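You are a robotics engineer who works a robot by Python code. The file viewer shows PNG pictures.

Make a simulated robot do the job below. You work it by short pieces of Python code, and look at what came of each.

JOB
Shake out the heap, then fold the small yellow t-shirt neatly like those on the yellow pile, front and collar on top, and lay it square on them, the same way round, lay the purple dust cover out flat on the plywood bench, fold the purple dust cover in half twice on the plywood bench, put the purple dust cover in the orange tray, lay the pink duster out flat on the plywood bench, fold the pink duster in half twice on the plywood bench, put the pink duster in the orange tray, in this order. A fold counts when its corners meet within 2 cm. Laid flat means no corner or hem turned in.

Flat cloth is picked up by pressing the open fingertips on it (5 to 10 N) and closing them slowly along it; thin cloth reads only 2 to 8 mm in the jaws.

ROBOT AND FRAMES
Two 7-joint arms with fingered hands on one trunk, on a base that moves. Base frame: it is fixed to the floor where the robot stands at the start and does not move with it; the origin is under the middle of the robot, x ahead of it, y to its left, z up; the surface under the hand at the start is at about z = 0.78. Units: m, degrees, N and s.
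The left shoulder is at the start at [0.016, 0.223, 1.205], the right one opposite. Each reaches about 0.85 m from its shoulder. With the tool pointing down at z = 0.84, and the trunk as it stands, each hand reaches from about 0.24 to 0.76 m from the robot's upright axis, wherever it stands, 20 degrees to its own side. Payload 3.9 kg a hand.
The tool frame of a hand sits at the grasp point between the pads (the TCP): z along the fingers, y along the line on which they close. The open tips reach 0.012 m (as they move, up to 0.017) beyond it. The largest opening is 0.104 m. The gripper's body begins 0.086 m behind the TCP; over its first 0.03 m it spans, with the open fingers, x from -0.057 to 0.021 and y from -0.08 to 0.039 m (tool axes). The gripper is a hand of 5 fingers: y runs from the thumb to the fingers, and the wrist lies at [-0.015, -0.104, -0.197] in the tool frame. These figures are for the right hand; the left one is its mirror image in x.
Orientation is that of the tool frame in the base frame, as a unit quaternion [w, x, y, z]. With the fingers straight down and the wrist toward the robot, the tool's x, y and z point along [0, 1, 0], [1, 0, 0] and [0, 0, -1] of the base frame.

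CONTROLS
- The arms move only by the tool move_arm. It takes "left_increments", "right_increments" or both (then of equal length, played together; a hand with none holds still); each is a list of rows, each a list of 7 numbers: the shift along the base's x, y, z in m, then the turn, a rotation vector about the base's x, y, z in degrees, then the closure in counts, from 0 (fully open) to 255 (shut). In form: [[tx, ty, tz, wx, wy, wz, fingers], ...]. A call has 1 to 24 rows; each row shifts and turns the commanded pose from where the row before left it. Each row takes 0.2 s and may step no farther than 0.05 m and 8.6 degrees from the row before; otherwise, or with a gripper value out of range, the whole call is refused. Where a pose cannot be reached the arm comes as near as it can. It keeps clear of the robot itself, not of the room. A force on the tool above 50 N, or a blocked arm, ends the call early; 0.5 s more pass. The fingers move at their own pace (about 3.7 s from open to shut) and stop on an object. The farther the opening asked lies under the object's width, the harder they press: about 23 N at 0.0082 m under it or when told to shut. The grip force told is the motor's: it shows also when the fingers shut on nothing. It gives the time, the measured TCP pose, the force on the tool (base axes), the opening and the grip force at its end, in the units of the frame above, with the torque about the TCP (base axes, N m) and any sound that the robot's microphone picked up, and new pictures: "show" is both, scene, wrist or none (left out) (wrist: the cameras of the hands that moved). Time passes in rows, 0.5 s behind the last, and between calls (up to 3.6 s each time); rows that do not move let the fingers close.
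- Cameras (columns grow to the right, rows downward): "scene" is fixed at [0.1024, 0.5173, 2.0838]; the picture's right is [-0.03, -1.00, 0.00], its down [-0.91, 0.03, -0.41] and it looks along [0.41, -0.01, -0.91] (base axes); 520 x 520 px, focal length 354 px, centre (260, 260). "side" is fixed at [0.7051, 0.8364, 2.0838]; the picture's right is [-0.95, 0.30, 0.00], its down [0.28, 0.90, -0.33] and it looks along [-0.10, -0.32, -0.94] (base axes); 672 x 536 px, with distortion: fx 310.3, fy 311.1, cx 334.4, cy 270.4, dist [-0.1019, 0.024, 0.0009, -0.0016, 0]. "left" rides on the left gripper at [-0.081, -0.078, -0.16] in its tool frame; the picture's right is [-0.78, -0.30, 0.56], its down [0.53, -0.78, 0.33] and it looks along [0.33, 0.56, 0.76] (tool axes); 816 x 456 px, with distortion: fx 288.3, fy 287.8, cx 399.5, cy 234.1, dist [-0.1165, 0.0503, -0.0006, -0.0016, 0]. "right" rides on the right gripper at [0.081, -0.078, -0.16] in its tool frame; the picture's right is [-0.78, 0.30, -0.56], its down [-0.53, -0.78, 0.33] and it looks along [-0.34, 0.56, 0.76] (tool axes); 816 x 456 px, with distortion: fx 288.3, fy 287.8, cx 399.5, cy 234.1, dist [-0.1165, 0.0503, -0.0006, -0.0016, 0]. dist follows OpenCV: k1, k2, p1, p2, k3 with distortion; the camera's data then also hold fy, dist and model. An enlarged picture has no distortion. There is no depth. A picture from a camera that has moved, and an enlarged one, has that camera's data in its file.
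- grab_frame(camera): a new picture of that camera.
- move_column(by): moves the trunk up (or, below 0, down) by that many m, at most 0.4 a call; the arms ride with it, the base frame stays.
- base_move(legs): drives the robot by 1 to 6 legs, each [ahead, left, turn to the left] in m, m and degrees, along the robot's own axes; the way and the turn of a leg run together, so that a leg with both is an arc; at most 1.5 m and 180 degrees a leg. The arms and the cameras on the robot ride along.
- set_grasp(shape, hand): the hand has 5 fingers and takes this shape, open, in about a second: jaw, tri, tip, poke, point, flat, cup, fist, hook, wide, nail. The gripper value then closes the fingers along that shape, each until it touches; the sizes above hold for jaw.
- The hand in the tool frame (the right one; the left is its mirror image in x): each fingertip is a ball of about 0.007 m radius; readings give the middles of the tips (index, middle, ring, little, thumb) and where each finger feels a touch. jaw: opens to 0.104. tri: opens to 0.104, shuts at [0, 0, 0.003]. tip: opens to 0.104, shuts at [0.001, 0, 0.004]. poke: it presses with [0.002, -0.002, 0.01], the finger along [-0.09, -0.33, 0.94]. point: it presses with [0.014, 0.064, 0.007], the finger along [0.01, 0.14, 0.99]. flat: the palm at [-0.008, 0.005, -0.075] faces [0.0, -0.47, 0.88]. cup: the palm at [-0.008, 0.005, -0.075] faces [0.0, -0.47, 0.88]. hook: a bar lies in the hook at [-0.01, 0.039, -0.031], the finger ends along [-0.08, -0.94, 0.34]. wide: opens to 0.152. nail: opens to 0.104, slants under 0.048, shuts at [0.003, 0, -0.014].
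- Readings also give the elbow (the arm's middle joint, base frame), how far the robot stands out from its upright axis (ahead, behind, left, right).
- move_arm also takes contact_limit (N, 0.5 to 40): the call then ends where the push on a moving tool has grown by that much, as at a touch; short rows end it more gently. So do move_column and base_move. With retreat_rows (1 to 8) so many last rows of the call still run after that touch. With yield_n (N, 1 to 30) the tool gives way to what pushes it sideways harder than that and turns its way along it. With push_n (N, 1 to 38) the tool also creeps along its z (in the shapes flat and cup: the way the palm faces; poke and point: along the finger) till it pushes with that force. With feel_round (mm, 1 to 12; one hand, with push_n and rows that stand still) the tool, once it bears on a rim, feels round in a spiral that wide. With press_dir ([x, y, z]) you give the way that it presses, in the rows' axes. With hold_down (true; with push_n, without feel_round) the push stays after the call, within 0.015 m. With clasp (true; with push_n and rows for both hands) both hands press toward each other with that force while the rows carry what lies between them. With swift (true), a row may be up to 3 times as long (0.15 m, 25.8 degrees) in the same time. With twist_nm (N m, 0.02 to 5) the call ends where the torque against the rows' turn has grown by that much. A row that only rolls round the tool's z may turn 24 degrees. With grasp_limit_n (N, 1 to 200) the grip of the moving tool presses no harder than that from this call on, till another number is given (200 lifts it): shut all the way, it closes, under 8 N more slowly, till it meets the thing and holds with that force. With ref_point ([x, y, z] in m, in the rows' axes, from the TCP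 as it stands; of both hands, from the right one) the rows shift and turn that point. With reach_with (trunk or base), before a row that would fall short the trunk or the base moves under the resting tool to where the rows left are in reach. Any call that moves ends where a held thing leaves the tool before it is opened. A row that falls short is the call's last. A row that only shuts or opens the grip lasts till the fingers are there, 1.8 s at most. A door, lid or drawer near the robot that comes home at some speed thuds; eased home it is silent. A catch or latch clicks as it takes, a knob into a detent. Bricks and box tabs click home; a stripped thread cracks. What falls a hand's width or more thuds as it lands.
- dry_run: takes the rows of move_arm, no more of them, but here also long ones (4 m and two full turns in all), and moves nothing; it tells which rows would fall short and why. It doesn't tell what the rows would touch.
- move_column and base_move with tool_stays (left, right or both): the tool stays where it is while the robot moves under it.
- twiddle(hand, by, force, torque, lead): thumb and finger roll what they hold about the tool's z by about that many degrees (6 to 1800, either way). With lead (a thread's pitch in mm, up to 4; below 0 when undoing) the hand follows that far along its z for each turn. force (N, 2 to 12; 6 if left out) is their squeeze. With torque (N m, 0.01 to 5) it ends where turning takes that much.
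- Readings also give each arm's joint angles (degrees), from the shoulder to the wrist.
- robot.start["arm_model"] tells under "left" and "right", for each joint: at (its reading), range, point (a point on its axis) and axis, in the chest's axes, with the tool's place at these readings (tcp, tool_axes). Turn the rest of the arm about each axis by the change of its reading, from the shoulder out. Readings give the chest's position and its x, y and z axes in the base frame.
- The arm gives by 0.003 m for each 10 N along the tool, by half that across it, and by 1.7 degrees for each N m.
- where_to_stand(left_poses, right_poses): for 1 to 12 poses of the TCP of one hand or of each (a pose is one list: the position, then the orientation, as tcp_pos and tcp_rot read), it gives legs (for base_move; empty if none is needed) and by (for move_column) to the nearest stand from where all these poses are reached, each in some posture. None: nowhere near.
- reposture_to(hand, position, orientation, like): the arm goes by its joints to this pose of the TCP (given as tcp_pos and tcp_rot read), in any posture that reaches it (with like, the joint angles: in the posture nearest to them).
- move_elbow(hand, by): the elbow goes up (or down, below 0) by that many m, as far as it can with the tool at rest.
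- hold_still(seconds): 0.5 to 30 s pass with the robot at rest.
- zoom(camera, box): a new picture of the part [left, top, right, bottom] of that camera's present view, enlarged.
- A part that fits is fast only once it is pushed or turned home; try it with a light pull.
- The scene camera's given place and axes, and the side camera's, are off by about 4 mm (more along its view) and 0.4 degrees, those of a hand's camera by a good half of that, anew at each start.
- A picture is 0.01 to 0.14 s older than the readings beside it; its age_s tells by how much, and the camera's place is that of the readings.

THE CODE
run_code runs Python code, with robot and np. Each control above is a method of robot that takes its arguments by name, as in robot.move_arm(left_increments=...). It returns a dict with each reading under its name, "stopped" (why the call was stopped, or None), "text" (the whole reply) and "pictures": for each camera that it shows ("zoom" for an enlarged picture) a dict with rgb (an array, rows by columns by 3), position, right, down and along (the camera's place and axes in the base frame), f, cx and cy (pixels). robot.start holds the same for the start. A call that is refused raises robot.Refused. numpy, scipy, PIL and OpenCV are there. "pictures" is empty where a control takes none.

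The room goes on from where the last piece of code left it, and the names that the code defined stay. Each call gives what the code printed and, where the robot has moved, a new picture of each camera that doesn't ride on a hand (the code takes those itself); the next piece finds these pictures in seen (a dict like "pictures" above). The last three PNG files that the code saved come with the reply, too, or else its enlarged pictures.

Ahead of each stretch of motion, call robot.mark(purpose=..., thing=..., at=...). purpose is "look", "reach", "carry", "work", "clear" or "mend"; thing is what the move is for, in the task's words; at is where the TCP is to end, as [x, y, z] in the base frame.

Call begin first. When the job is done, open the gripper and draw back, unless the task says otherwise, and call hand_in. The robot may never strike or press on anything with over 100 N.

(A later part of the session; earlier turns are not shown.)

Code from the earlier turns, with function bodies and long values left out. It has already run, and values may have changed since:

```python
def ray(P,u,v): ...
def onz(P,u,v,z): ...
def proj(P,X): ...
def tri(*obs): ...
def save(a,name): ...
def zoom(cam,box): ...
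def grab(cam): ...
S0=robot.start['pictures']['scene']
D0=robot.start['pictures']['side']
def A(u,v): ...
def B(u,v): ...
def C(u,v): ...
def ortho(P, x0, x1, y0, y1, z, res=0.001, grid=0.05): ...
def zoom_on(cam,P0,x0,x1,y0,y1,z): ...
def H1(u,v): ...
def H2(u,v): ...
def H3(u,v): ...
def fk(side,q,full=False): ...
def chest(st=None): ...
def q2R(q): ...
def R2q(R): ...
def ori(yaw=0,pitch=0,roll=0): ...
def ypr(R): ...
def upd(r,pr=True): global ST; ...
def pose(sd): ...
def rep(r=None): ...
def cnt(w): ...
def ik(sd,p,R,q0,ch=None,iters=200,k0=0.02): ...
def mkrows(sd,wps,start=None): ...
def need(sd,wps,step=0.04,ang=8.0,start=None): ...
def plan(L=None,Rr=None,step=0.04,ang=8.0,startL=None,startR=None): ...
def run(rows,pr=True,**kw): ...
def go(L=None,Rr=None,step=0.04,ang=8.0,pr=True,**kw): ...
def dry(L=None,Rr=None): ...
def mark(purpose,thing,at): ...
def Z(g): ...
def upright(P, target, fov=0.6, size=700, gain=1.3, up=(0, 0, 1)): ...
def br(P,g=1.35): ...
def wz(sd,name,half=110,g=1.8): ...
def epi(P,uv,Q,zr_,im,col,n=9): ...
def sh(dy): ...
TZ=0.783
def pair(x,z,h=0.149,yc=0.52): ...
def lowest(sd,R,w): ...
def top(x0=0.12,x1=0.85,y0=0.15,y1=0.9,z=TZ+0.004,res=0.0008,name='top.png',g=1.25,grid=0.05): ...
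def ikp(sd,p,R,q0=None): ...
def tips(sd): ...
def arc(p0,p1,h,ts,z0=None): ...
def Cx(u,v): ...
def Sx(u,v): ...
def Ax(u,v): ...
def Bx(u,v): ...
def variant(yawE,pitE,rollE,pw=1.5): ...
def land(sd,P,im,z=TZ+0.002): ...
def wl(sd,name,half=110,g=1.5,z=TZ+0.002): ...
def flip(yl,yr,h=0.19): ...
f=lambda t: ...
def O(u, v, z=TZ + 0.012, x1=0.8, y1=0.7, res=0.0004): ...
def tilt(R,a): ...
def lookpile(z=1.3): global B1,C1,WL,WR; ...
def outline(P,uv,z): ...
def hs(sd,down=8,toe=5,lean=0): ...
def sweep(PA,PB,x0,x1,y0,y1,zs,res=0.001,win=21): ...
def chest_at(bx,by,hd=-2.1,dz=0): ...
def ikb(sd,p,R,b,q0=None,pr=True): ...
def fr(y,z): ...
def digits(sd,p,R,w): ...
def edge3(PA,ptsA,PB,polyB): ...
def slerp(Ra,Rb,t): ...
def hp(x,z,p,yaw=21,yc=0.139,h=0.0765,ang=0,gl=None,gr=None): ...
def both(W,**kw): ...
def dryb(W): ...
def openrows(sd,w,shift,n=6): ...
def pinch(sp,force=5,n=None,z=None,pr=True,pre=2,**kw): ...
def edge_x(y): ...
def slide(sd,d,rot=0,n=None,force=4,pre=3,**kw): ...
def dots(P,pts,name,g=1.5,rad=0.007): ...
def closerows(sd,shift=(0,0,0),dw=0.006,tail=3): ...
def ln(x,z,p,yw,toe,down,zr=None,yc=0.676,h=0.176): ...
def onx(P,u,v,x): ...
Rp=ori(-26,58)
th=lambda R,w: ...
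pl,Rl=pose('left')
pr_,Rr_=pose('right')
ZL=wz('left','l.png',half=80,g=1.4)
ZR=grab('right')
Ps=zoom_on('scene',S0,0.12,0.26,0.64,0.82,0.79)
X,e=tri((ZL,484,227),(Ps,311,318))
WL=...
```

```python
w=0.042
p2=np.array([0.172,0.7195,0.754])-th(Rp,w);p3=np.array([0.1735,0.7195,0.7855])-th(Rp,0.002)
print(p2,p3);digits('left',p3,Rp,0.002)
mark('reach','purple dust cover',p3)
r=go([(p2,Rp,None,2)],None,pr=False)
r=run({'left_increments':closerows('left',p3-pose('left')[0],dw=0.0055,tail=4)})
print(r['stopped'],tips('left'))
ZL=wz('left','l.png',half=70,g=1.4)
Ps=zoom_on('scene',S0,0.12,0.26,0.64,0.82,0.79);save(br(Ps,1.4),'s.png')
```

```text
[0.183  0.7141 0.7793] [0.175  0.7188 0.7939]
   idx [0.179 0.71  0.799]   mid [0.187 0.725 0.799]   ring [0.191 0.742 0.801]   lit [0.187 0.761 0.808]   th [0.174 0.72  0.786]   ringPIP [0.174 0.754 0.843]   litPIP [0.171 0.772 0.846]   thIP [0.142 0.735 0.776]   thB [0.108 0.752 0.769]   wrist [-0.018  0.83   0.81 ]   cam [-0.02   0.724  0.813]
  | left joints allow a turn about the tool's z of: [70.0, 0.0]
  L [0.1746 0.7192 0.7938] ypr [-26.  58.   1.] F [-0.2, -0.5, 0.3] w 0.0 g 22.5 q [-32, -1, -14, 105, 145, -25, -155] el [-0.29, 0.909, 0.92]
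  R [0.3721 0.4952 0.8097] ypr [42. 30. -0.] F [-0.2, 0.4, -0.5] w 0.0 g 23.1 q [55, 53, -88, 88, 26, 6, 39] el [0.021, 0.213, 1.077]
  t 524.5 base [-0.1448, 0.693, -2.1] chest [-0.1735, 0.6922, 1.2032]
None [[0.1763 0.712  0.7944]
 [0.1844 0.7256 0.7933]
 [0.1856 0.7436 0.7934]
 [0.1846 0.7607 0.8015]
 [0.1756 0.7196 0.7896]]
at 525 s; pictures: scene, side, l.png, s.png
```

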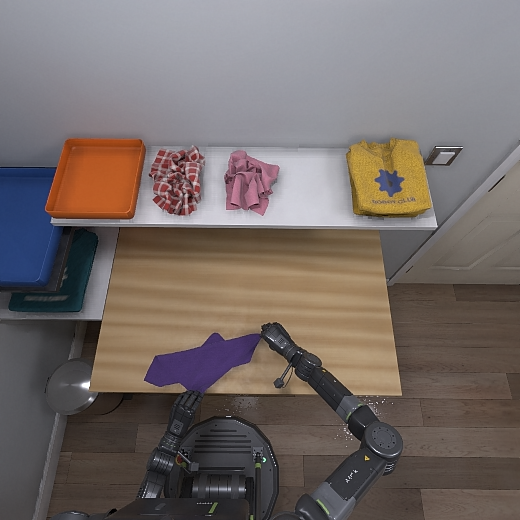

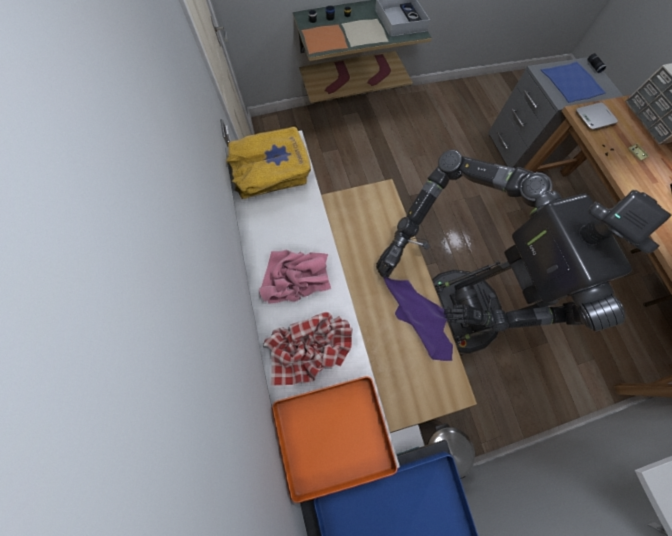

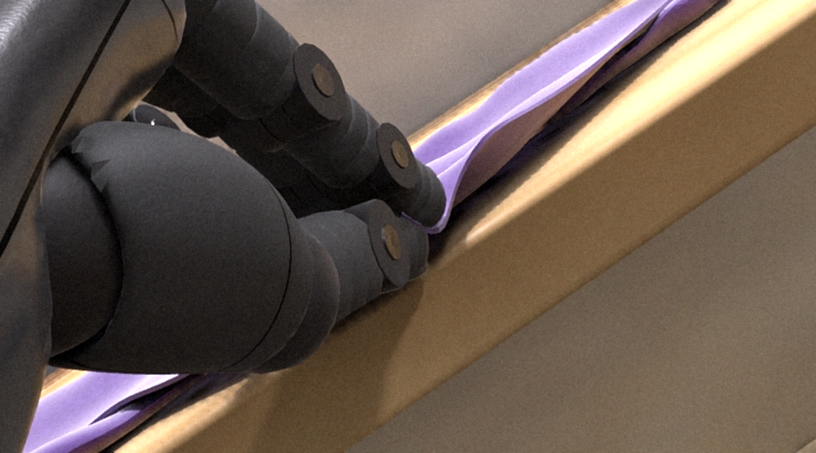

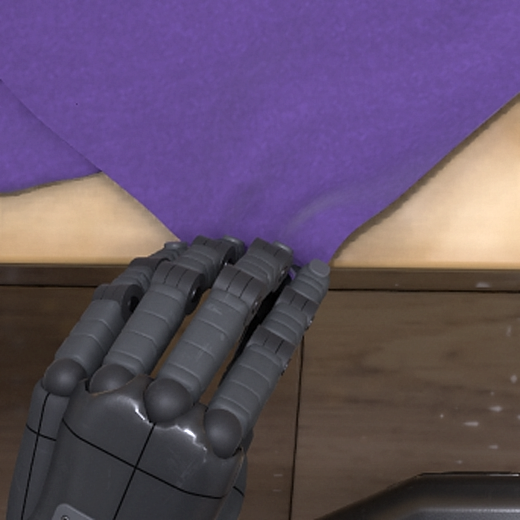

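```python
def pr2(x,z,p,yl,yr,yc=0.675,h=0.15,ang=-2.3,pl_=None):
    a=np.radians(ang);e=np.array([-np.sin(a),np.cos(a),0]);c=np.array([x,yc,z])
    return (c+e*h,ori(yl,p if pl_ is None else pl_),None),(c-e*h,ori(yr,p),None)
W=[pr2(0.285,0.87,30,-34,38,yc=0.625,h=0.148,ang=32,pl_=52),pr2(0.32,1.0,32,-46,32,yc=0.66,h=0.149,ang=14,pl_=42),pr2(0.39,1.14,34,-52,28,yc=0.68,h=0.15,pl_=36)]
W2=[pr2(0.55,1.135,36,-50,26,yc=0.68),pr2(0.535,1.10,36,-50,26,yc=0.68),pr2(0.42,1.0,36,-54,26,yc=0.68),pr2(0.29,0.87,36,-58,26,yc=0.68),pr2(0.205,0.802,36,-60,26,yc=0.68)]
dryb(W+W2)
```

```text
every row is in reach
at 525 s; pictures: scene, side
```

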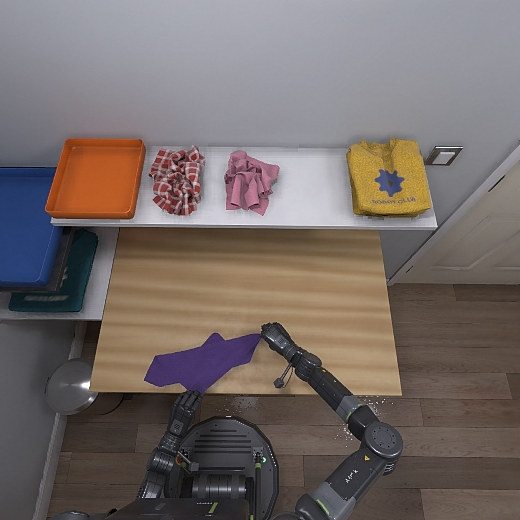

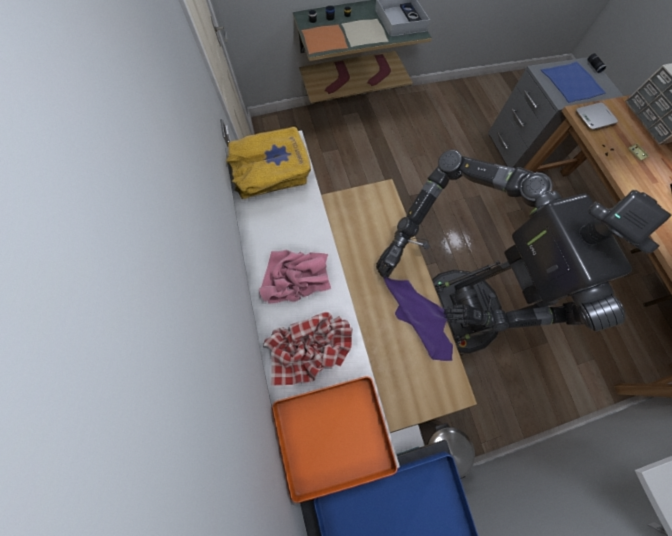

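```python
mark('carry','purple dust cover',W[-1][0][0])
r=both(W,step=0.035,ang=6)
print(r['stopped'])
g=grab('left');save(br(g,1.5),'l.png');g2=grab('right');save(br(g2,1.5),'r.png')
z1=zoom_on('side',D0,0.25,0.55,0.45,0.9,1.0);save(br(z1,1.4),'side.png')
```

```text
| left joints allow a turn about the tool's z of: [160.0, -20.0]
  | right joints allow a turn about the tool's z of: [130.0, -20.0]
  L [0.3973 0.8295 1.1392] ypr [-52.  36.  -1.] F [-0.7, -0.3, -0.1] w 0.0 g 22.5 q [120, 59, -122, 104, 152, -13, -51] el [0.049, 1.182, 1.283]
  R [0.3844 0.5306 1.1398] ypr [28. 34.  0.] F [0.4, 0.7, -0.5] w 0.0 g 22.8 q [81, 59, -69, 117, 50, -42, 42] el [0.034, 0.193, 1.176]
  t 528.9 base [-0.1448, 0.693, -2.1] chest [-0.1712, 0.6939, 1.2031]
None
at 529 s; pictures: scene, side, l.png, r.png, side.png
```

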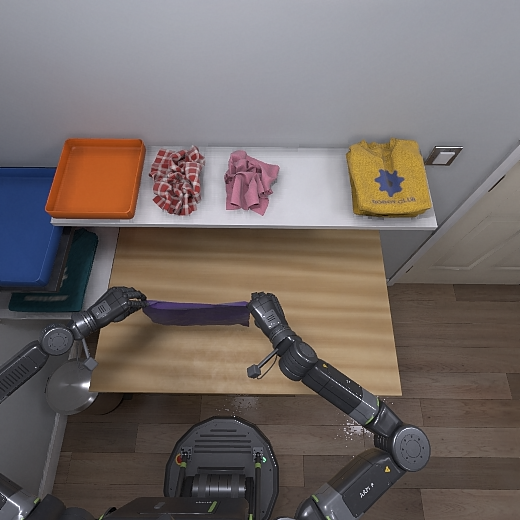

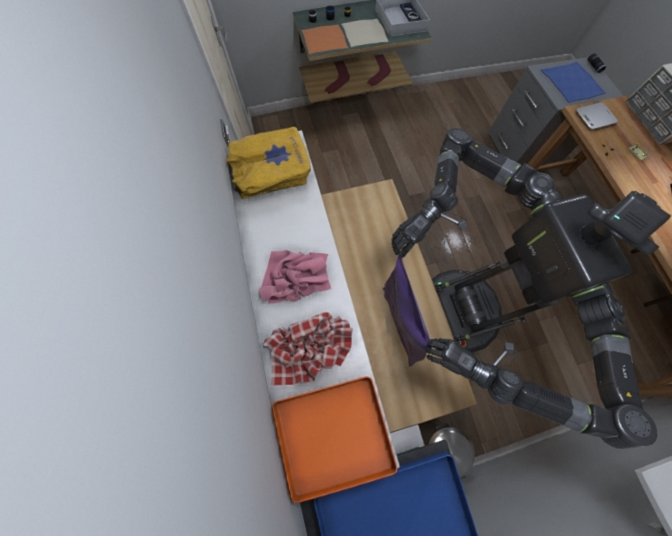

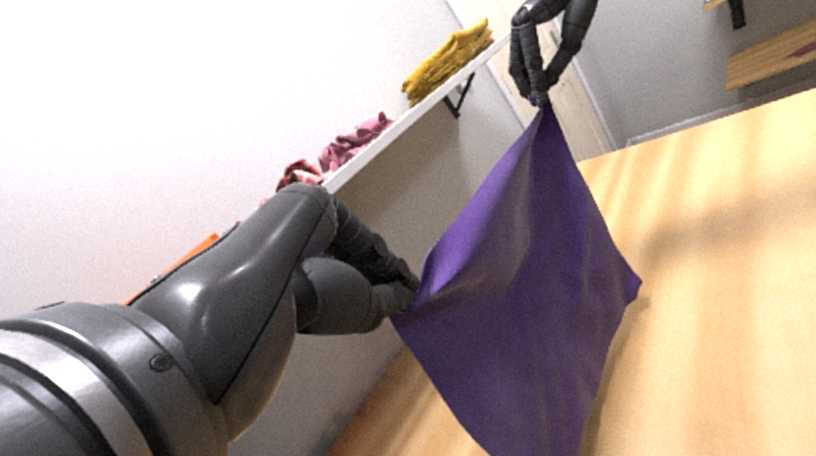

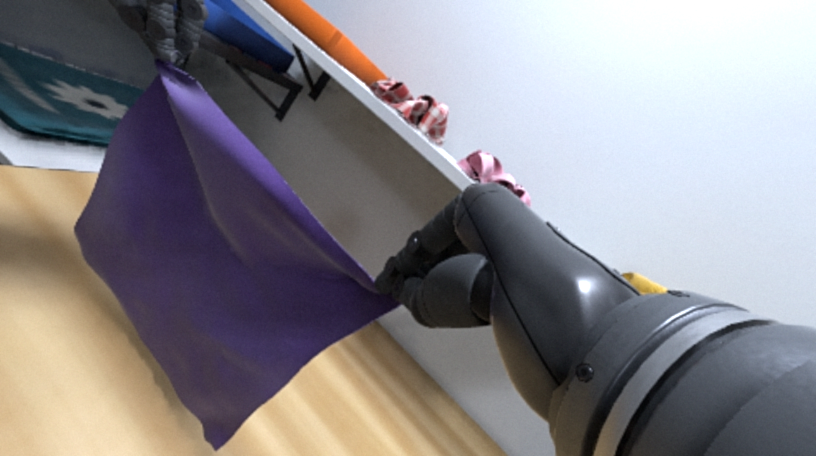

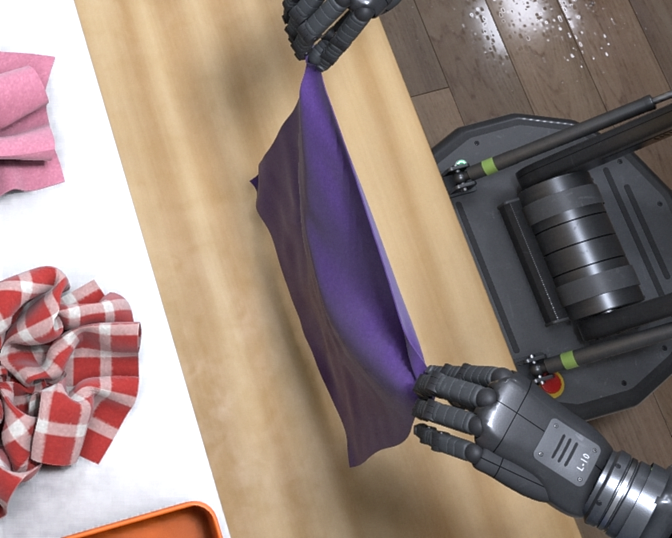

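```python
h=0.153
W2=[pr2(0.555,1.138,36,-50,26,yc=0.68,h=h),pr2(0.55,1.13,36,-50,26,yc=0.68,h=h),pr2(0.515,1.095,36,-50,26,yc=0.68,h=h),pr2(0.42,1.005,36,-54,26,yc=0.68,h=h),pr2(0.295,0.875,34,-58,26,yc=0.68,h=h),pr2(0.235,0.818,32,-60,26,yc=0.68,h=h)]
mark('carry','purple dust cover',W2[-1][0][0])
r=both(W2,step=0.03,ang=6)
print(r['stopped'])
P=top(0.12,0.65,0.42,0.95,name='top.png',res=0.0006)
ZL=wz('left','l.png',half=110,g=1.3);ZR=wz('right','r.png',half=110,g=1.5)
```

```text
| left joints allow a turn about the tool's z of: [250.0, -70.0]
  | right joints allow a turn about the tool's z of: [120.0, -280.0]
  L [0.2381 0.8331 0.819 ] ypr [-60.  32.   0.] F [-0.7, -2.1, 0.2] w 0.0 g 22.7 q [21, 63, -58, 109, 140, -12, -94] el [-0.048, 1.197, 1.052]
  R [0.2261 0.5271 0.8187] ypr [26. 32. -0.] F [0.4, 2.0, -0.7] w 0.0 g 22.5 q [3, 56, -47, 122, -29, -26, 73] el [-0.132, 0.206, 1.006]
  t 534.4 base [-0.1449, 0.693, -2.1] chest [-0.1736, 0.6941, 1.2028]
None
at 535 s; pictures: scene, side, top.png, l.png, r.png
```

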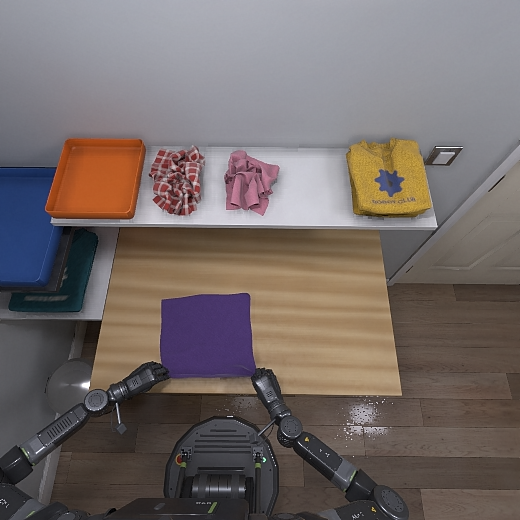

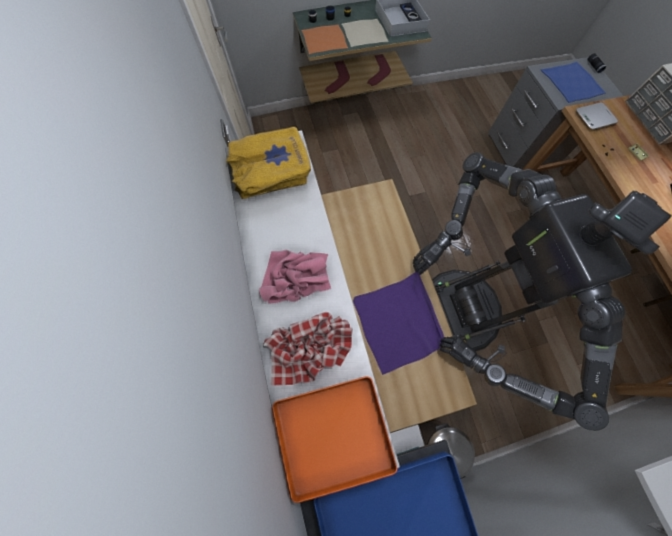

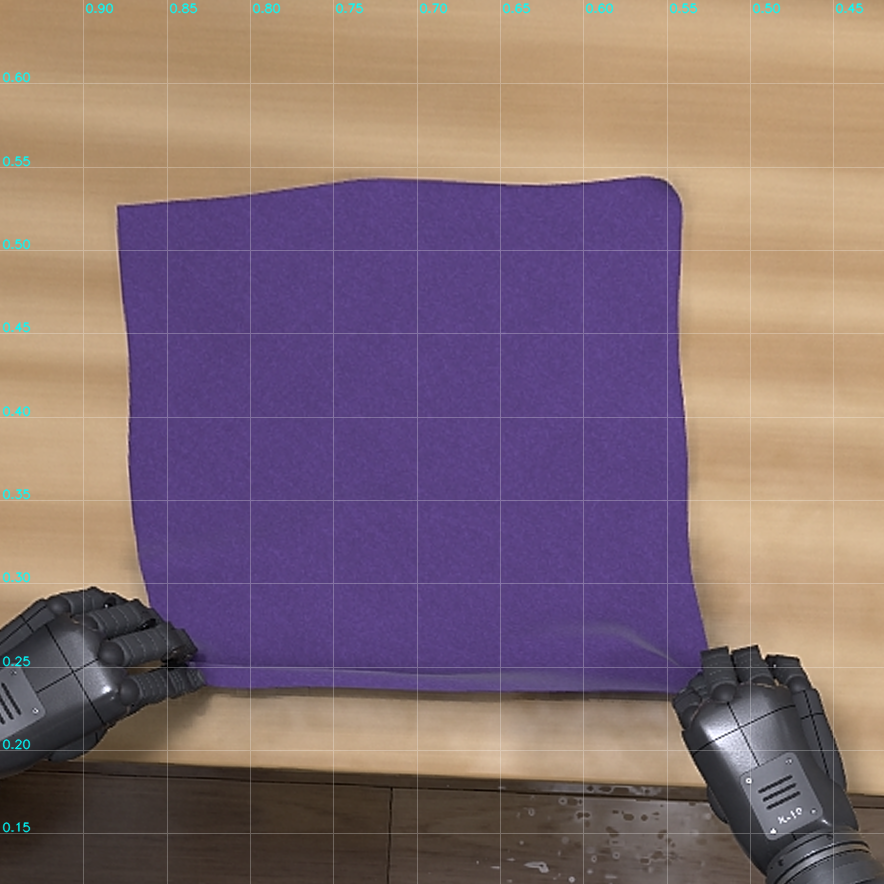

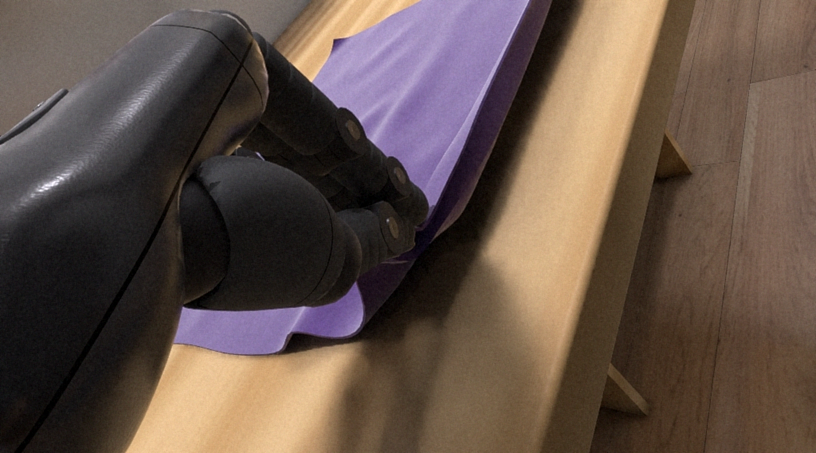

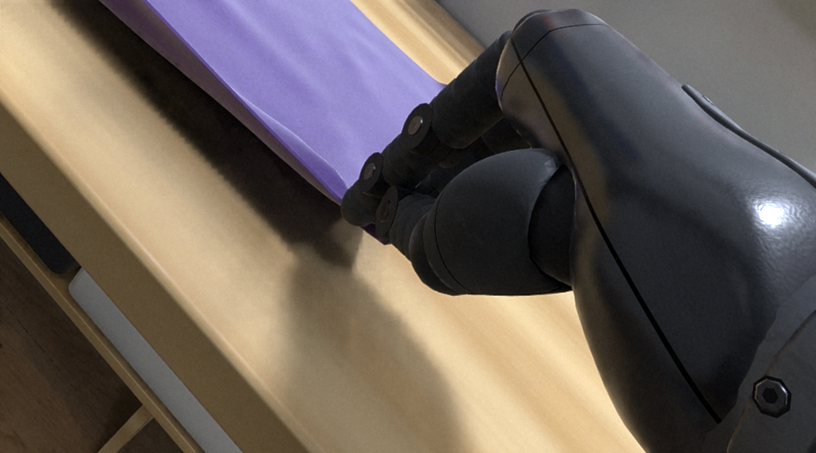

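```python
gl=grab('left');gr=grab('right')
B=np.array([[0.535,0.55,TZ+0.005]])
ul=proj(gl,B)[0];ur=proj(gr,B)[0];print(ul,ur)
a=zoom('left',[ul[0]-35,ul[1]-20,ul[0]+35,ul[1]+20]);
b=zoom_on('scene',S0,0.49,0.57,0.52,0.60,0.79);c=zoom_on('side',D0,0.49,0.57,0.52,0.60,0.79)
from PIL import Image
def mont(ims,name,h=450):
    out=[np.array(Image.fromarray(np.clip(i,0,255).astype(np.uint8)).resize((int(i.shape[1]*h/i.shape[0]),h))) for i in ims]
    save(np.hstack(out),name)
mont([br(a,1.3),br(b,1.5),br(c,1.5)],'m.png',400)
save(br(gl,1.4),'l.png');save(br(gr,1.6),'r.png')
```

```text
[375.9042 198.476 ] [431.3293 222.6331]
at 535 s; pictures: m.png, l.png, r.png
```

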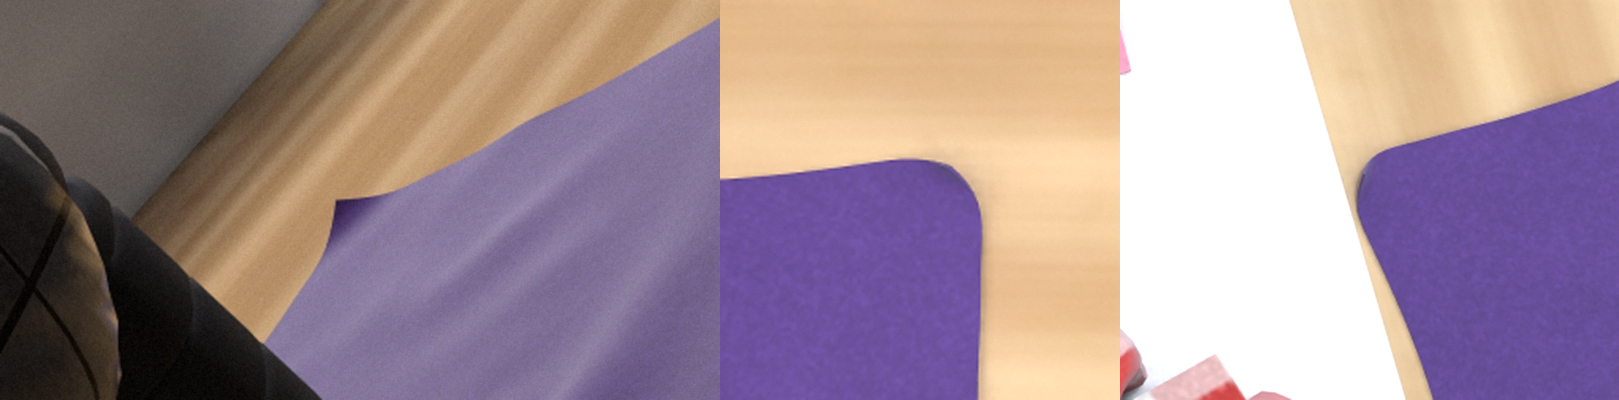

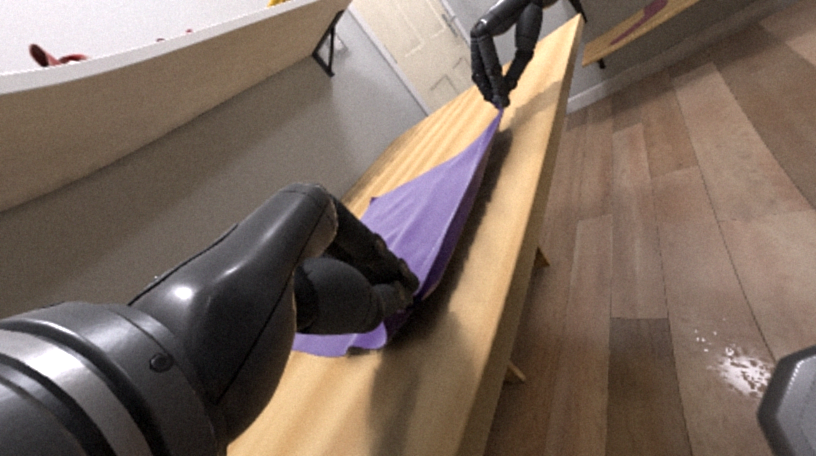

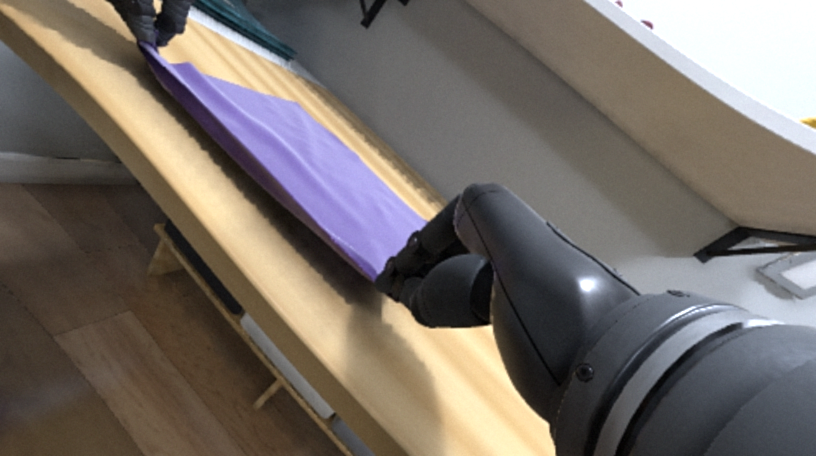

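```python
W=[pr2(0.215,0.811,34,-60,26,yc=0.68,h=0.148)]
mark('carry','purple dust cover',W[-1][0][0])
r=both(W,step=0.008)
gl=zoom('left',[300,80,560,380]);gr=zoom('right',[120,20,440,320])
mont([br(gl,1.4),br(gr,1.6)],'m.png',700)
P=top(0.12,0.35,0.45,0.92,name='top.png',res=0.0005)
```

```text
| left joints allow a turn about the tool's z of: [250.0, -70.0]
  | right joints allow a turn about the tool's z of: [110.0, -280.0]
  L [0.2235 0.8277 0.8108] ypr [-60.  34.  -0.] F [-0.7, 0.2, 0.1] w 0.0 g 23.3 q [11, 60, -48, 109, 139, -15, -96] el [-0.072, 1.19, 1.032]
  R [0.2108 0.5321 0.8103] ypr [26. 34. -0.] F [0.2, -0.1, -0.4] w 0.0 g 22.8 q [-4, 53, -43, 122, -38, -24, 76] el [-0.156, 0.216, 0.9949]
  t 536.4 base [-0.1449, 0.693, -2.1] chest [-0.1735, 0.694, 1.2031]
at 536 s; pictures: scene, side, top.png
```

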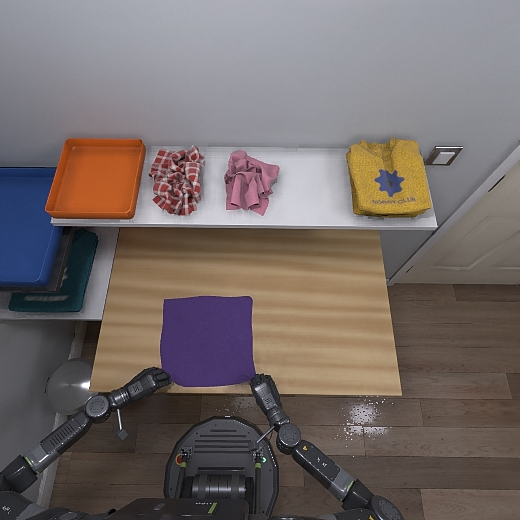

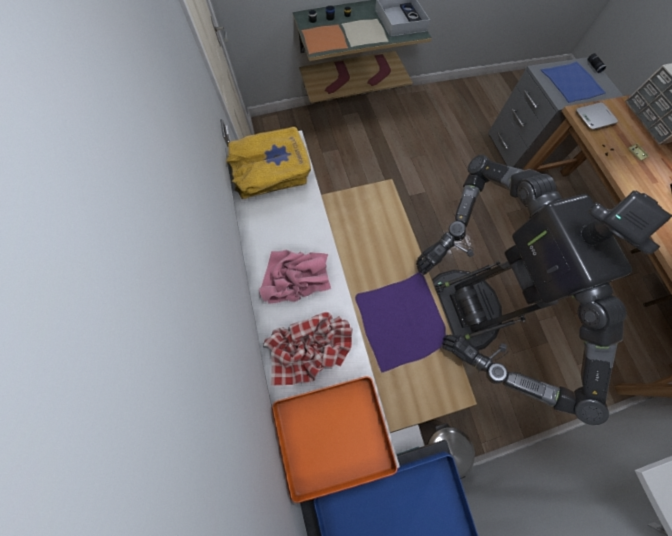

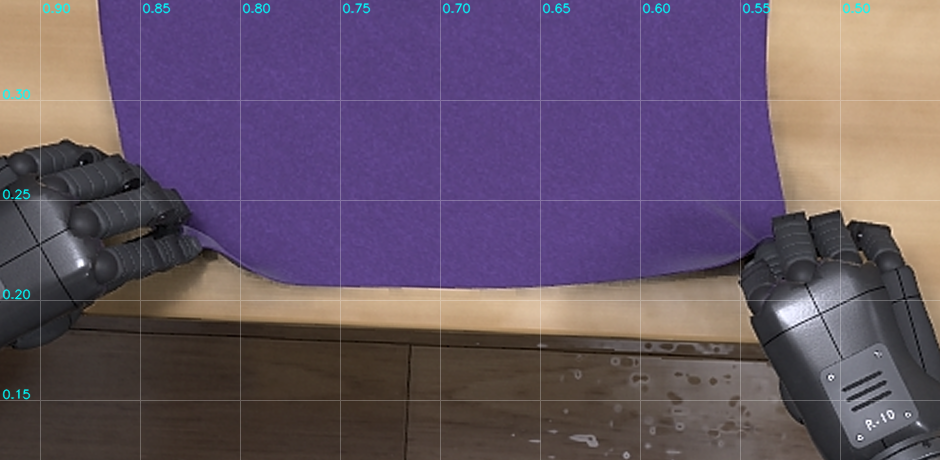

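```python
P=top(0.12,0.62,0.44,0.94,name='top.png',res=0.0006,grid=0.05)
mont([br(gl,1.4),br(gr,1.6)],'mm.png',450)
```

```text
at 536 s; pictures: top.png, mm.png
```

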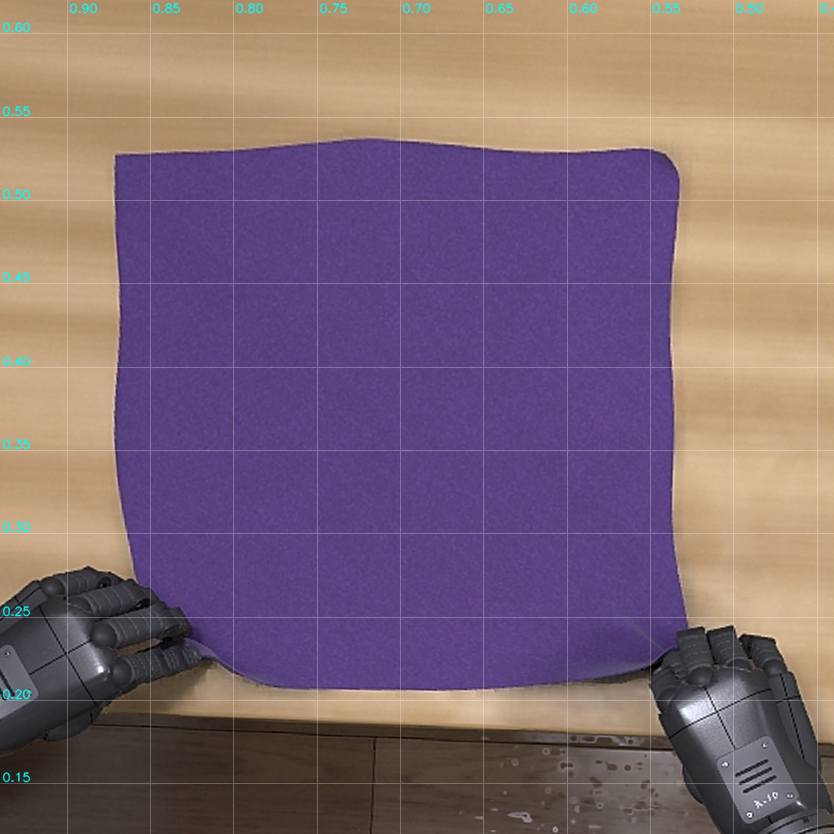

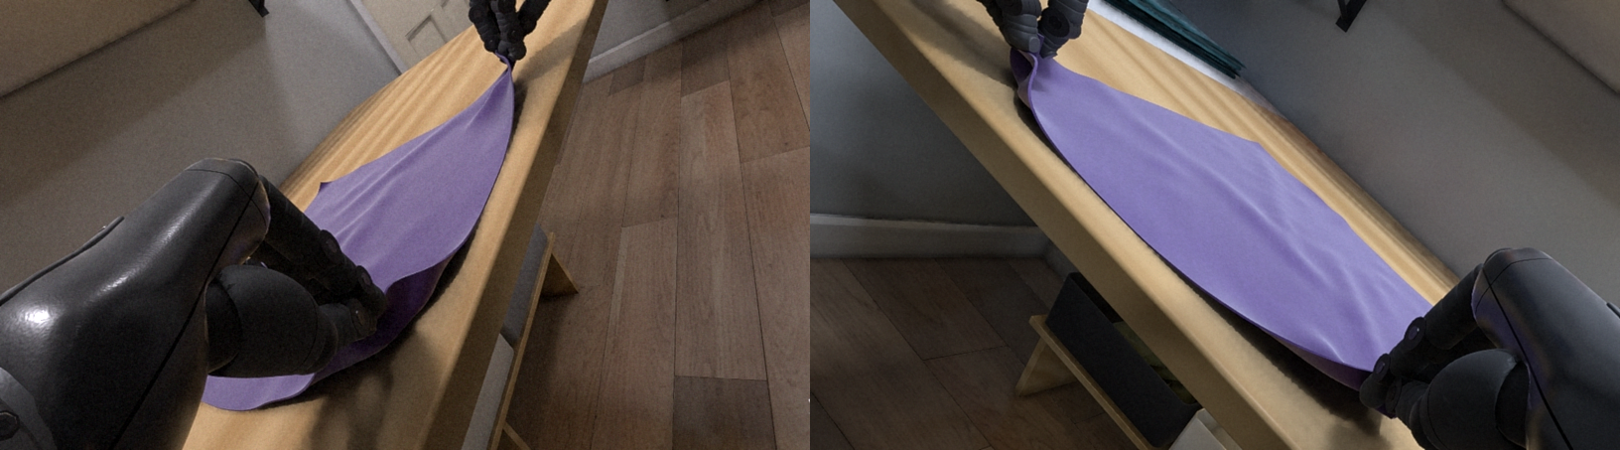

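```python
RL=ori(-60,34);RR=ori(26,34);g=cnt(0.032)
pL=np.array([0.212,0.846,0.802]);pR=np.array([0.208,0.543,0.802])
digits('left',pL,RL,0.0);digits('left',pL+[0,0,0.006],RL,0.032)
mark('carry','purple dust cover',pL)
r=go([(pL,RL,None,3)],[(pR,RR,None,3)],pr=False)
dL=np.array([-0.5,0.87,0]);dR=np.array([-0.85,-0.5,0])
mark('clear','purple dust cover',pL+dL*0.05+[0,0,0.02])
r=go([(pL+dL*0.002+[0,0,0.005],None,g,6),(pL+dL*0.025+[0,0,0.005],None,g,4),(pL+dL*0.05+[0,0,0.015],None,g,2)],
     [(pR+dR*0.002+[0,0,0.005],None,g,6),(pR+dR*0.025+[0,0,0.005],None,g,4),(pR+dR*0.05+[0,0,0.015],None,g,2)])
print(r['stopped'])
P=top(0.12,0.62,0.44,0.94,name='top.png',res=0.0006,grid=0.05)
gl=zoom('left',[300,80,560,380]);gr=zoom('right',[120,20,440,320])
mont([br(gl,1.4),br(gr,1.6)],'mm.png',520)
```

```text
idx [0.211 0.836 0.803]   mid [0.226 0.845 0.803]   ring [0.239 0.855 0.806]   lit [0.248 0.869 0.818]   th [0.21  0.85  0.796]   ringPIP [0.241 0.858 0.853]   litPIP [0.25  0.872 0.86 ]   thIP [0.192 0.881 0.801]   thB [0.173 0.914 0.809]   wrist [0.127 1.024 0.907]   cam [0.065 0.939 0.891]
   idx [0.217 0.825 0.818]   mid [0.232 0.833 0.818]   ring [0.246 0.843 0.821]   lit [0.255 0.858 0.832]   th [0.203 0.861 0.793]   ringPIP [0.245 0.851 0.865]   litPIP [0.254 0.865 0.871]   thIP [0.188 0.888 0.802]   thB [0.173 0.914 0.815]   wrist [0.127 1.024 0.913]   cam [0.065 0.939 0.897]
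  | left joints allow a turn about the tool's z of: [240.0, -80.0]
  | right joints allow a turn about the tool's z of: [110.0, -270.0]
  L [0.1873 0.89   0.8161] ypr [-60.  34.  -0.] F [-0.5, 0.2, 0.1] w 0.0317 g 0.1 q [-14, 63, -22, 110, 141, -26, -102] el [-0.137, 1.204, 1.047]
  R [0.1657 0.5178 0.817 ] ypr [26. 34. -0.] F [0.2, -0.1, -0.6] w 0.0324 g 0.0 q [-18, 56, -36, 127, -48, -23, 84] el [-0.196, 0.204, 1.018]
  t 541.1 base [-0.1449, 0.693, -2.1] chest [-0.1745, 0.6942, 1.2035]
None
at 541 s; pictures: scene, side, top.png, mm.png
```

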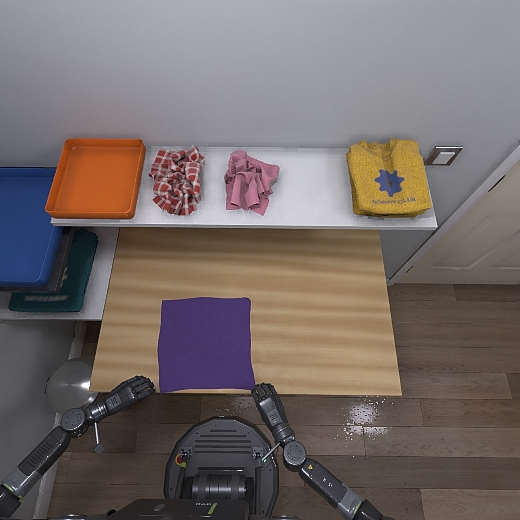

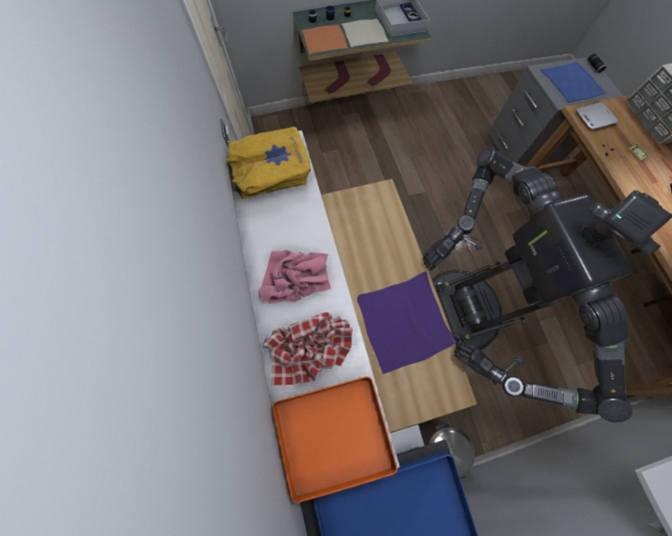

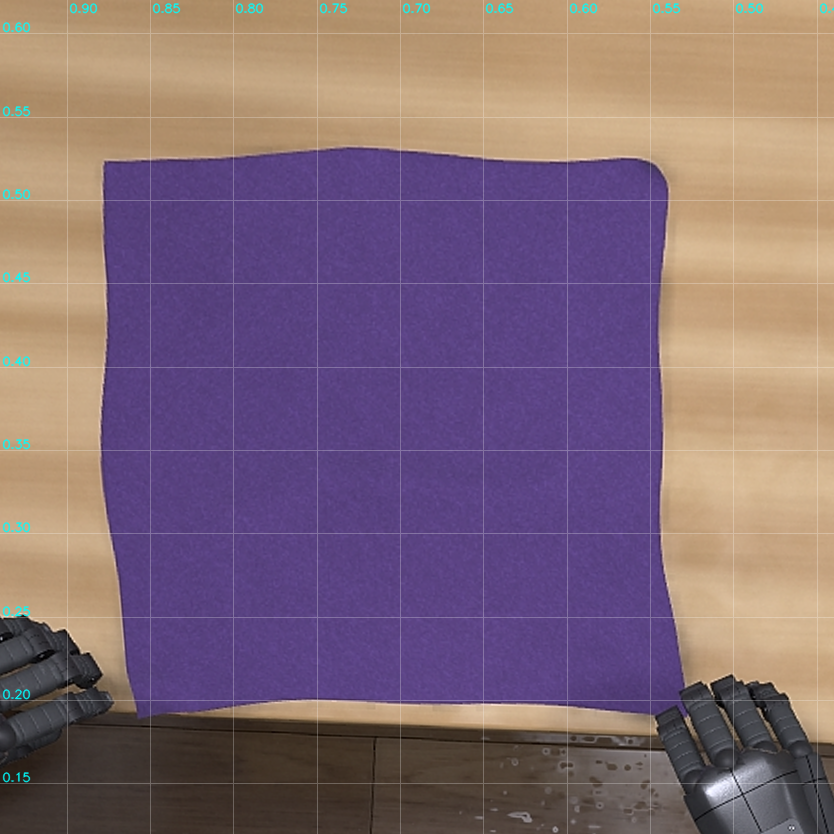

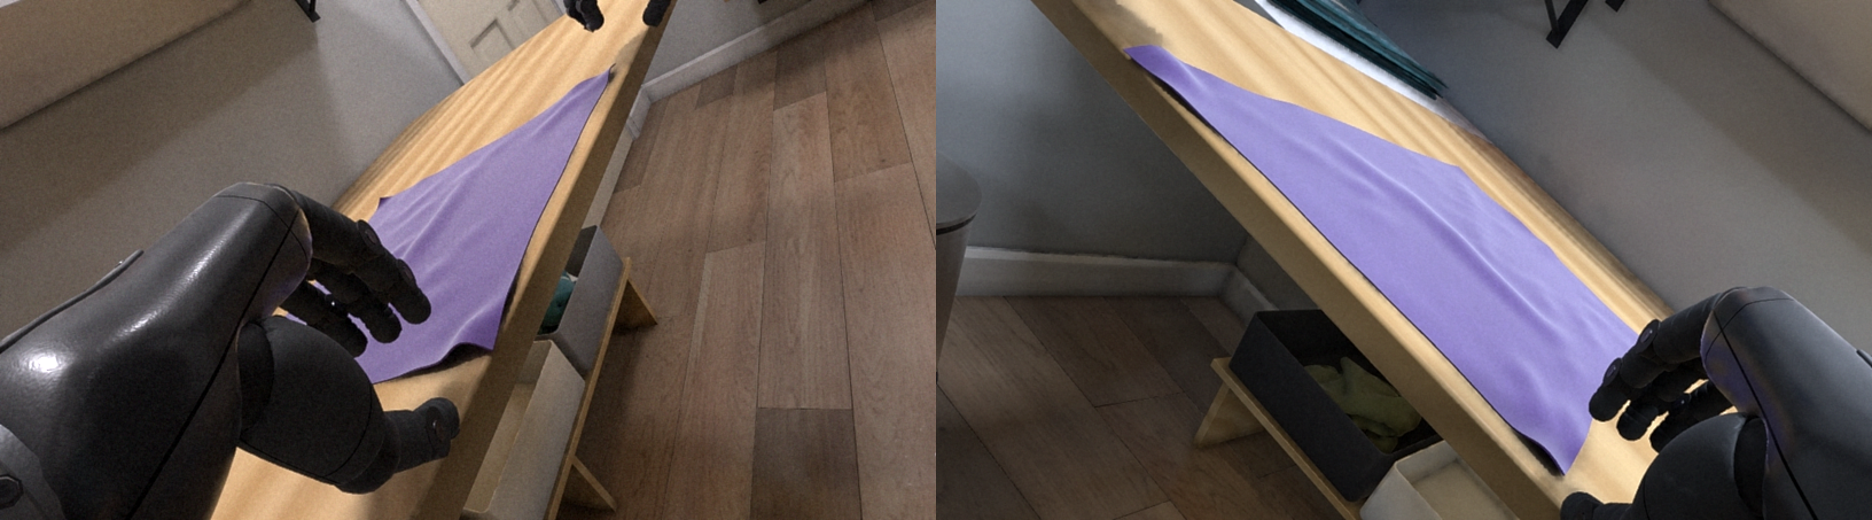

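```python
gl=grab('left')
B=np.array([[0.515,0.55,TZ+0.005]])
ul=proj(gl,B)[0]
a=zoom('left',[ul[0]-30,ul[1]-18,ul[0]+30,ul[1]+18]);
b=zoom_on('scene',S0,0.48,0.55,0.52,0.59,0.79);c=zoom_on('side',D0,0.48,0.55,0.52,0.59,0.79)
save(br(a,1.4),'a.png');save(br(b,1.7),'b.png');save(br(c,1.6),'c.png')
```

```text
at 541 s; pictures: a.png, b.png, c.png
```

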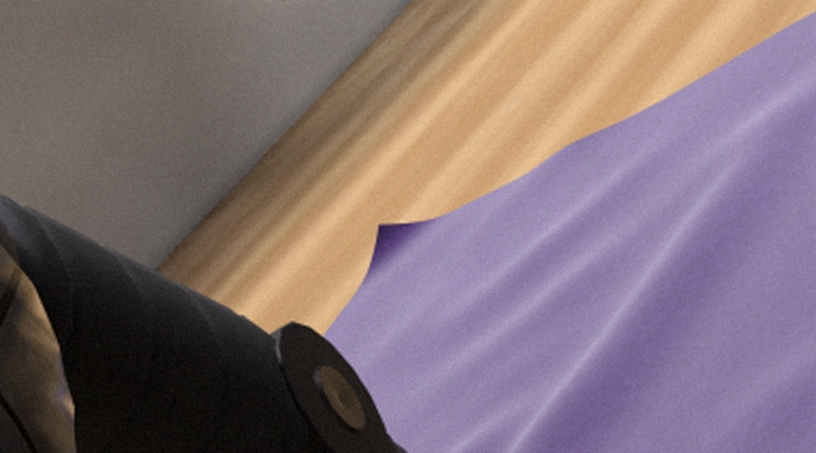

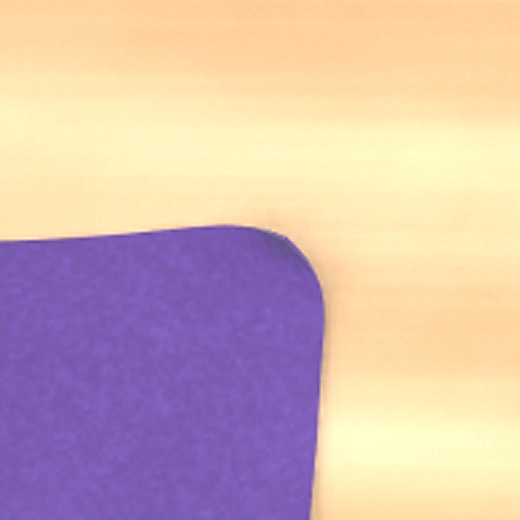

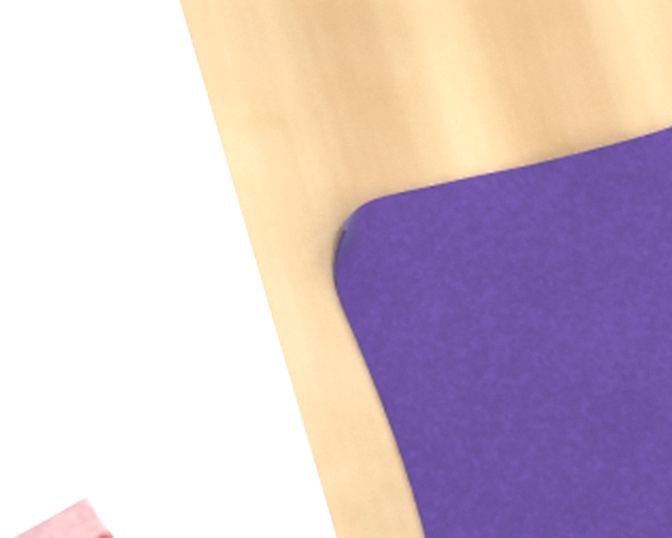

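```python
X,e=tri((a,380,225),(b,283,240),(c,346,230));print(X,e)
print(tri((a,380,225),(b,283,240)),tri((a,380,225),(c,346,230)))
for uv in ((230,225),(324,310)): print(onz(b,*uv,TZ+0.003).round(4))
for uv in ((378,198),(335,280)): print(onz(c,*uv,TZ+0.003).round(4))
Rq=ori(10,35)
digits('right',[0.49,0.565,0.80],Rq,0.0)
dry(None,[([0.3,0.53,0.86],ori(18,34),None),([0.485,0.57,0.81],Rq,None),([0.53,0.53,0.795],Rq,None)])
```

```text
[0.5156 0.5505 0.7966] [0.006, 0.0033, 0.0059]
(array([0.5208, 0.5499, 0.7933]), [0.0028, 0.0028]) (array([0.5135, 0.5529, 0.7968]), [0.0055, 0.0055])
[0.5253 0.5607 0.786 ]
[0.5034 0.5387 0.786 ]
[0.4956 0.5394 0.786 ]
[0.5166 0.5599 0.786 ]
   idx [0.497 0.572 0.801]   mid [0.5   0.556 0.801]   ring [0.501 0.538 0.804]   lit [0.495 0.522 0.815]   th [0.486 0.564 0.794]   ringPIP [0.499 0.535 0.851]   litPIP [0.493 0.519 0.858]   thIP [0.45  0.558 0.798]   thB [0.413 0.551 0.806]   wrist [0.297 0.516 0.902]   cam [0.323 0.618 0.886]
every row is in reach
at 541 s; pictures: scene, side
```

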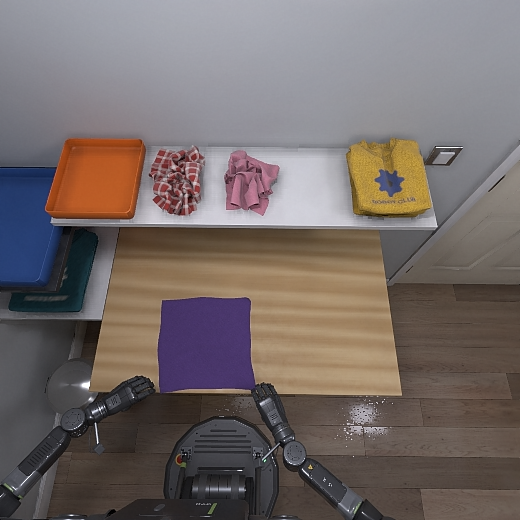

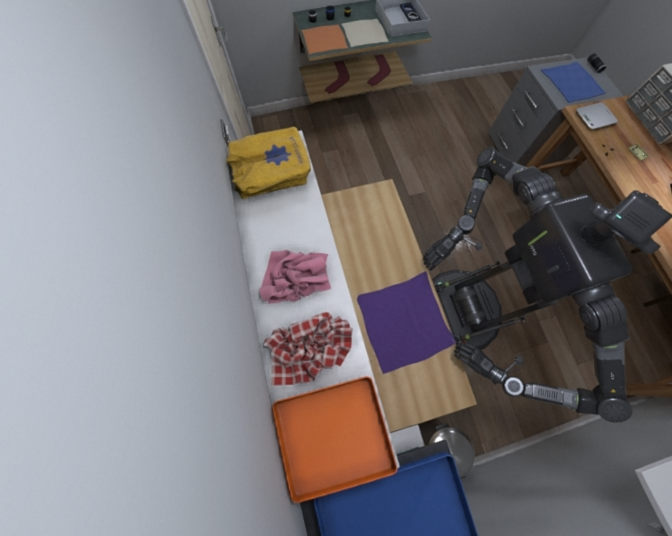

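```python
Rq=ori(8,24);o=th(Rq,0.032)
T=lambda x,y,z: np.array([x,y,z])-o
mark('work','purple dust cover',T(0.518,0.544,0.79))
r=go(None,[([0.30,0.54,0.85],ori(18,30),None),(T(0.478,0.578,0.812),Rq,None),(T(0.497,0.565,0.7945),None,None,2),(T(0.515,0.547,0.7925),None,None,3)],pr=False)
r=slide('right',(0.003,-0.003),n=2,force=5,pre=5)
print(r['stopped'],tips('right')[4])
p,_=pose('right')
mark('clear','purple dust cover',p+[0,-0.01,0.035])
r=go(None,[(p+[0.002,-0.002,0.012],None,None,1),(p+[-0.01,-0.02,0.04],None,None,2)])
ul=proj(gl,B)[0]
a=zoom('left',[ul[0]-30,ul[1]-18,ul[0]+30,ul[1]+18]);save(br(a,1.4),'a.png')
ZR=wz('right','r.png',half=110,g=1.5)
```

```text
| right joints allow a turn about the tool's z of: [80.0, -20.0]
  L [0.1875 0.8899 0.8159] ypr [-60.  34.  -0.] F [-0.4, 0.1, -0.3] w 0.0317 g 0.0 q [-14, 63, -22, 111, 141, -26, -101] el [-0.137, 1.204, 1.047]
  R [0.5371 0.5475 0.8015] ypr [ 8. 24.  0.] F [-0.3, 1.3, 5.0] w 0.0329 g 0.0 q [49, 18, -58, 58, 7, -28, 49] el [0.099, 0.375, 0.999]
  t 547.0 base [-0.1448, 0.693, -2.1] chest [-0.1727, 0.6955, 1.2029]
None [0.5174 0.5459 0.7892]
  | right joints allow a turn about the tool's z of: [100.0, -20.0]
  L [0.1882 0.8898 0.8158] ypr [-60.  34.  -0.] F [-0.6, 0.2, -0.3] w 0.0317 g 0.1 q [-14, 63, -22, 111, 141, -26, -101] el [-0.137, 1.204, 1.048]
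  R [0.527 0.526 0.838] ypr [ 8. 24.  0.] F [0.2, -0.1, -0.5] w 0.0307 g 0.0 q [50, 24, -58, 68, 12, -34, 46] el [0.091, 0.34, 1.009]
  t 548.1 base [-0.1448, 0.6929, -2.1] chest [-0.172, 0.6948, 1.2029]
at 548 s; pictures: scene, side, a.png, r.png
```

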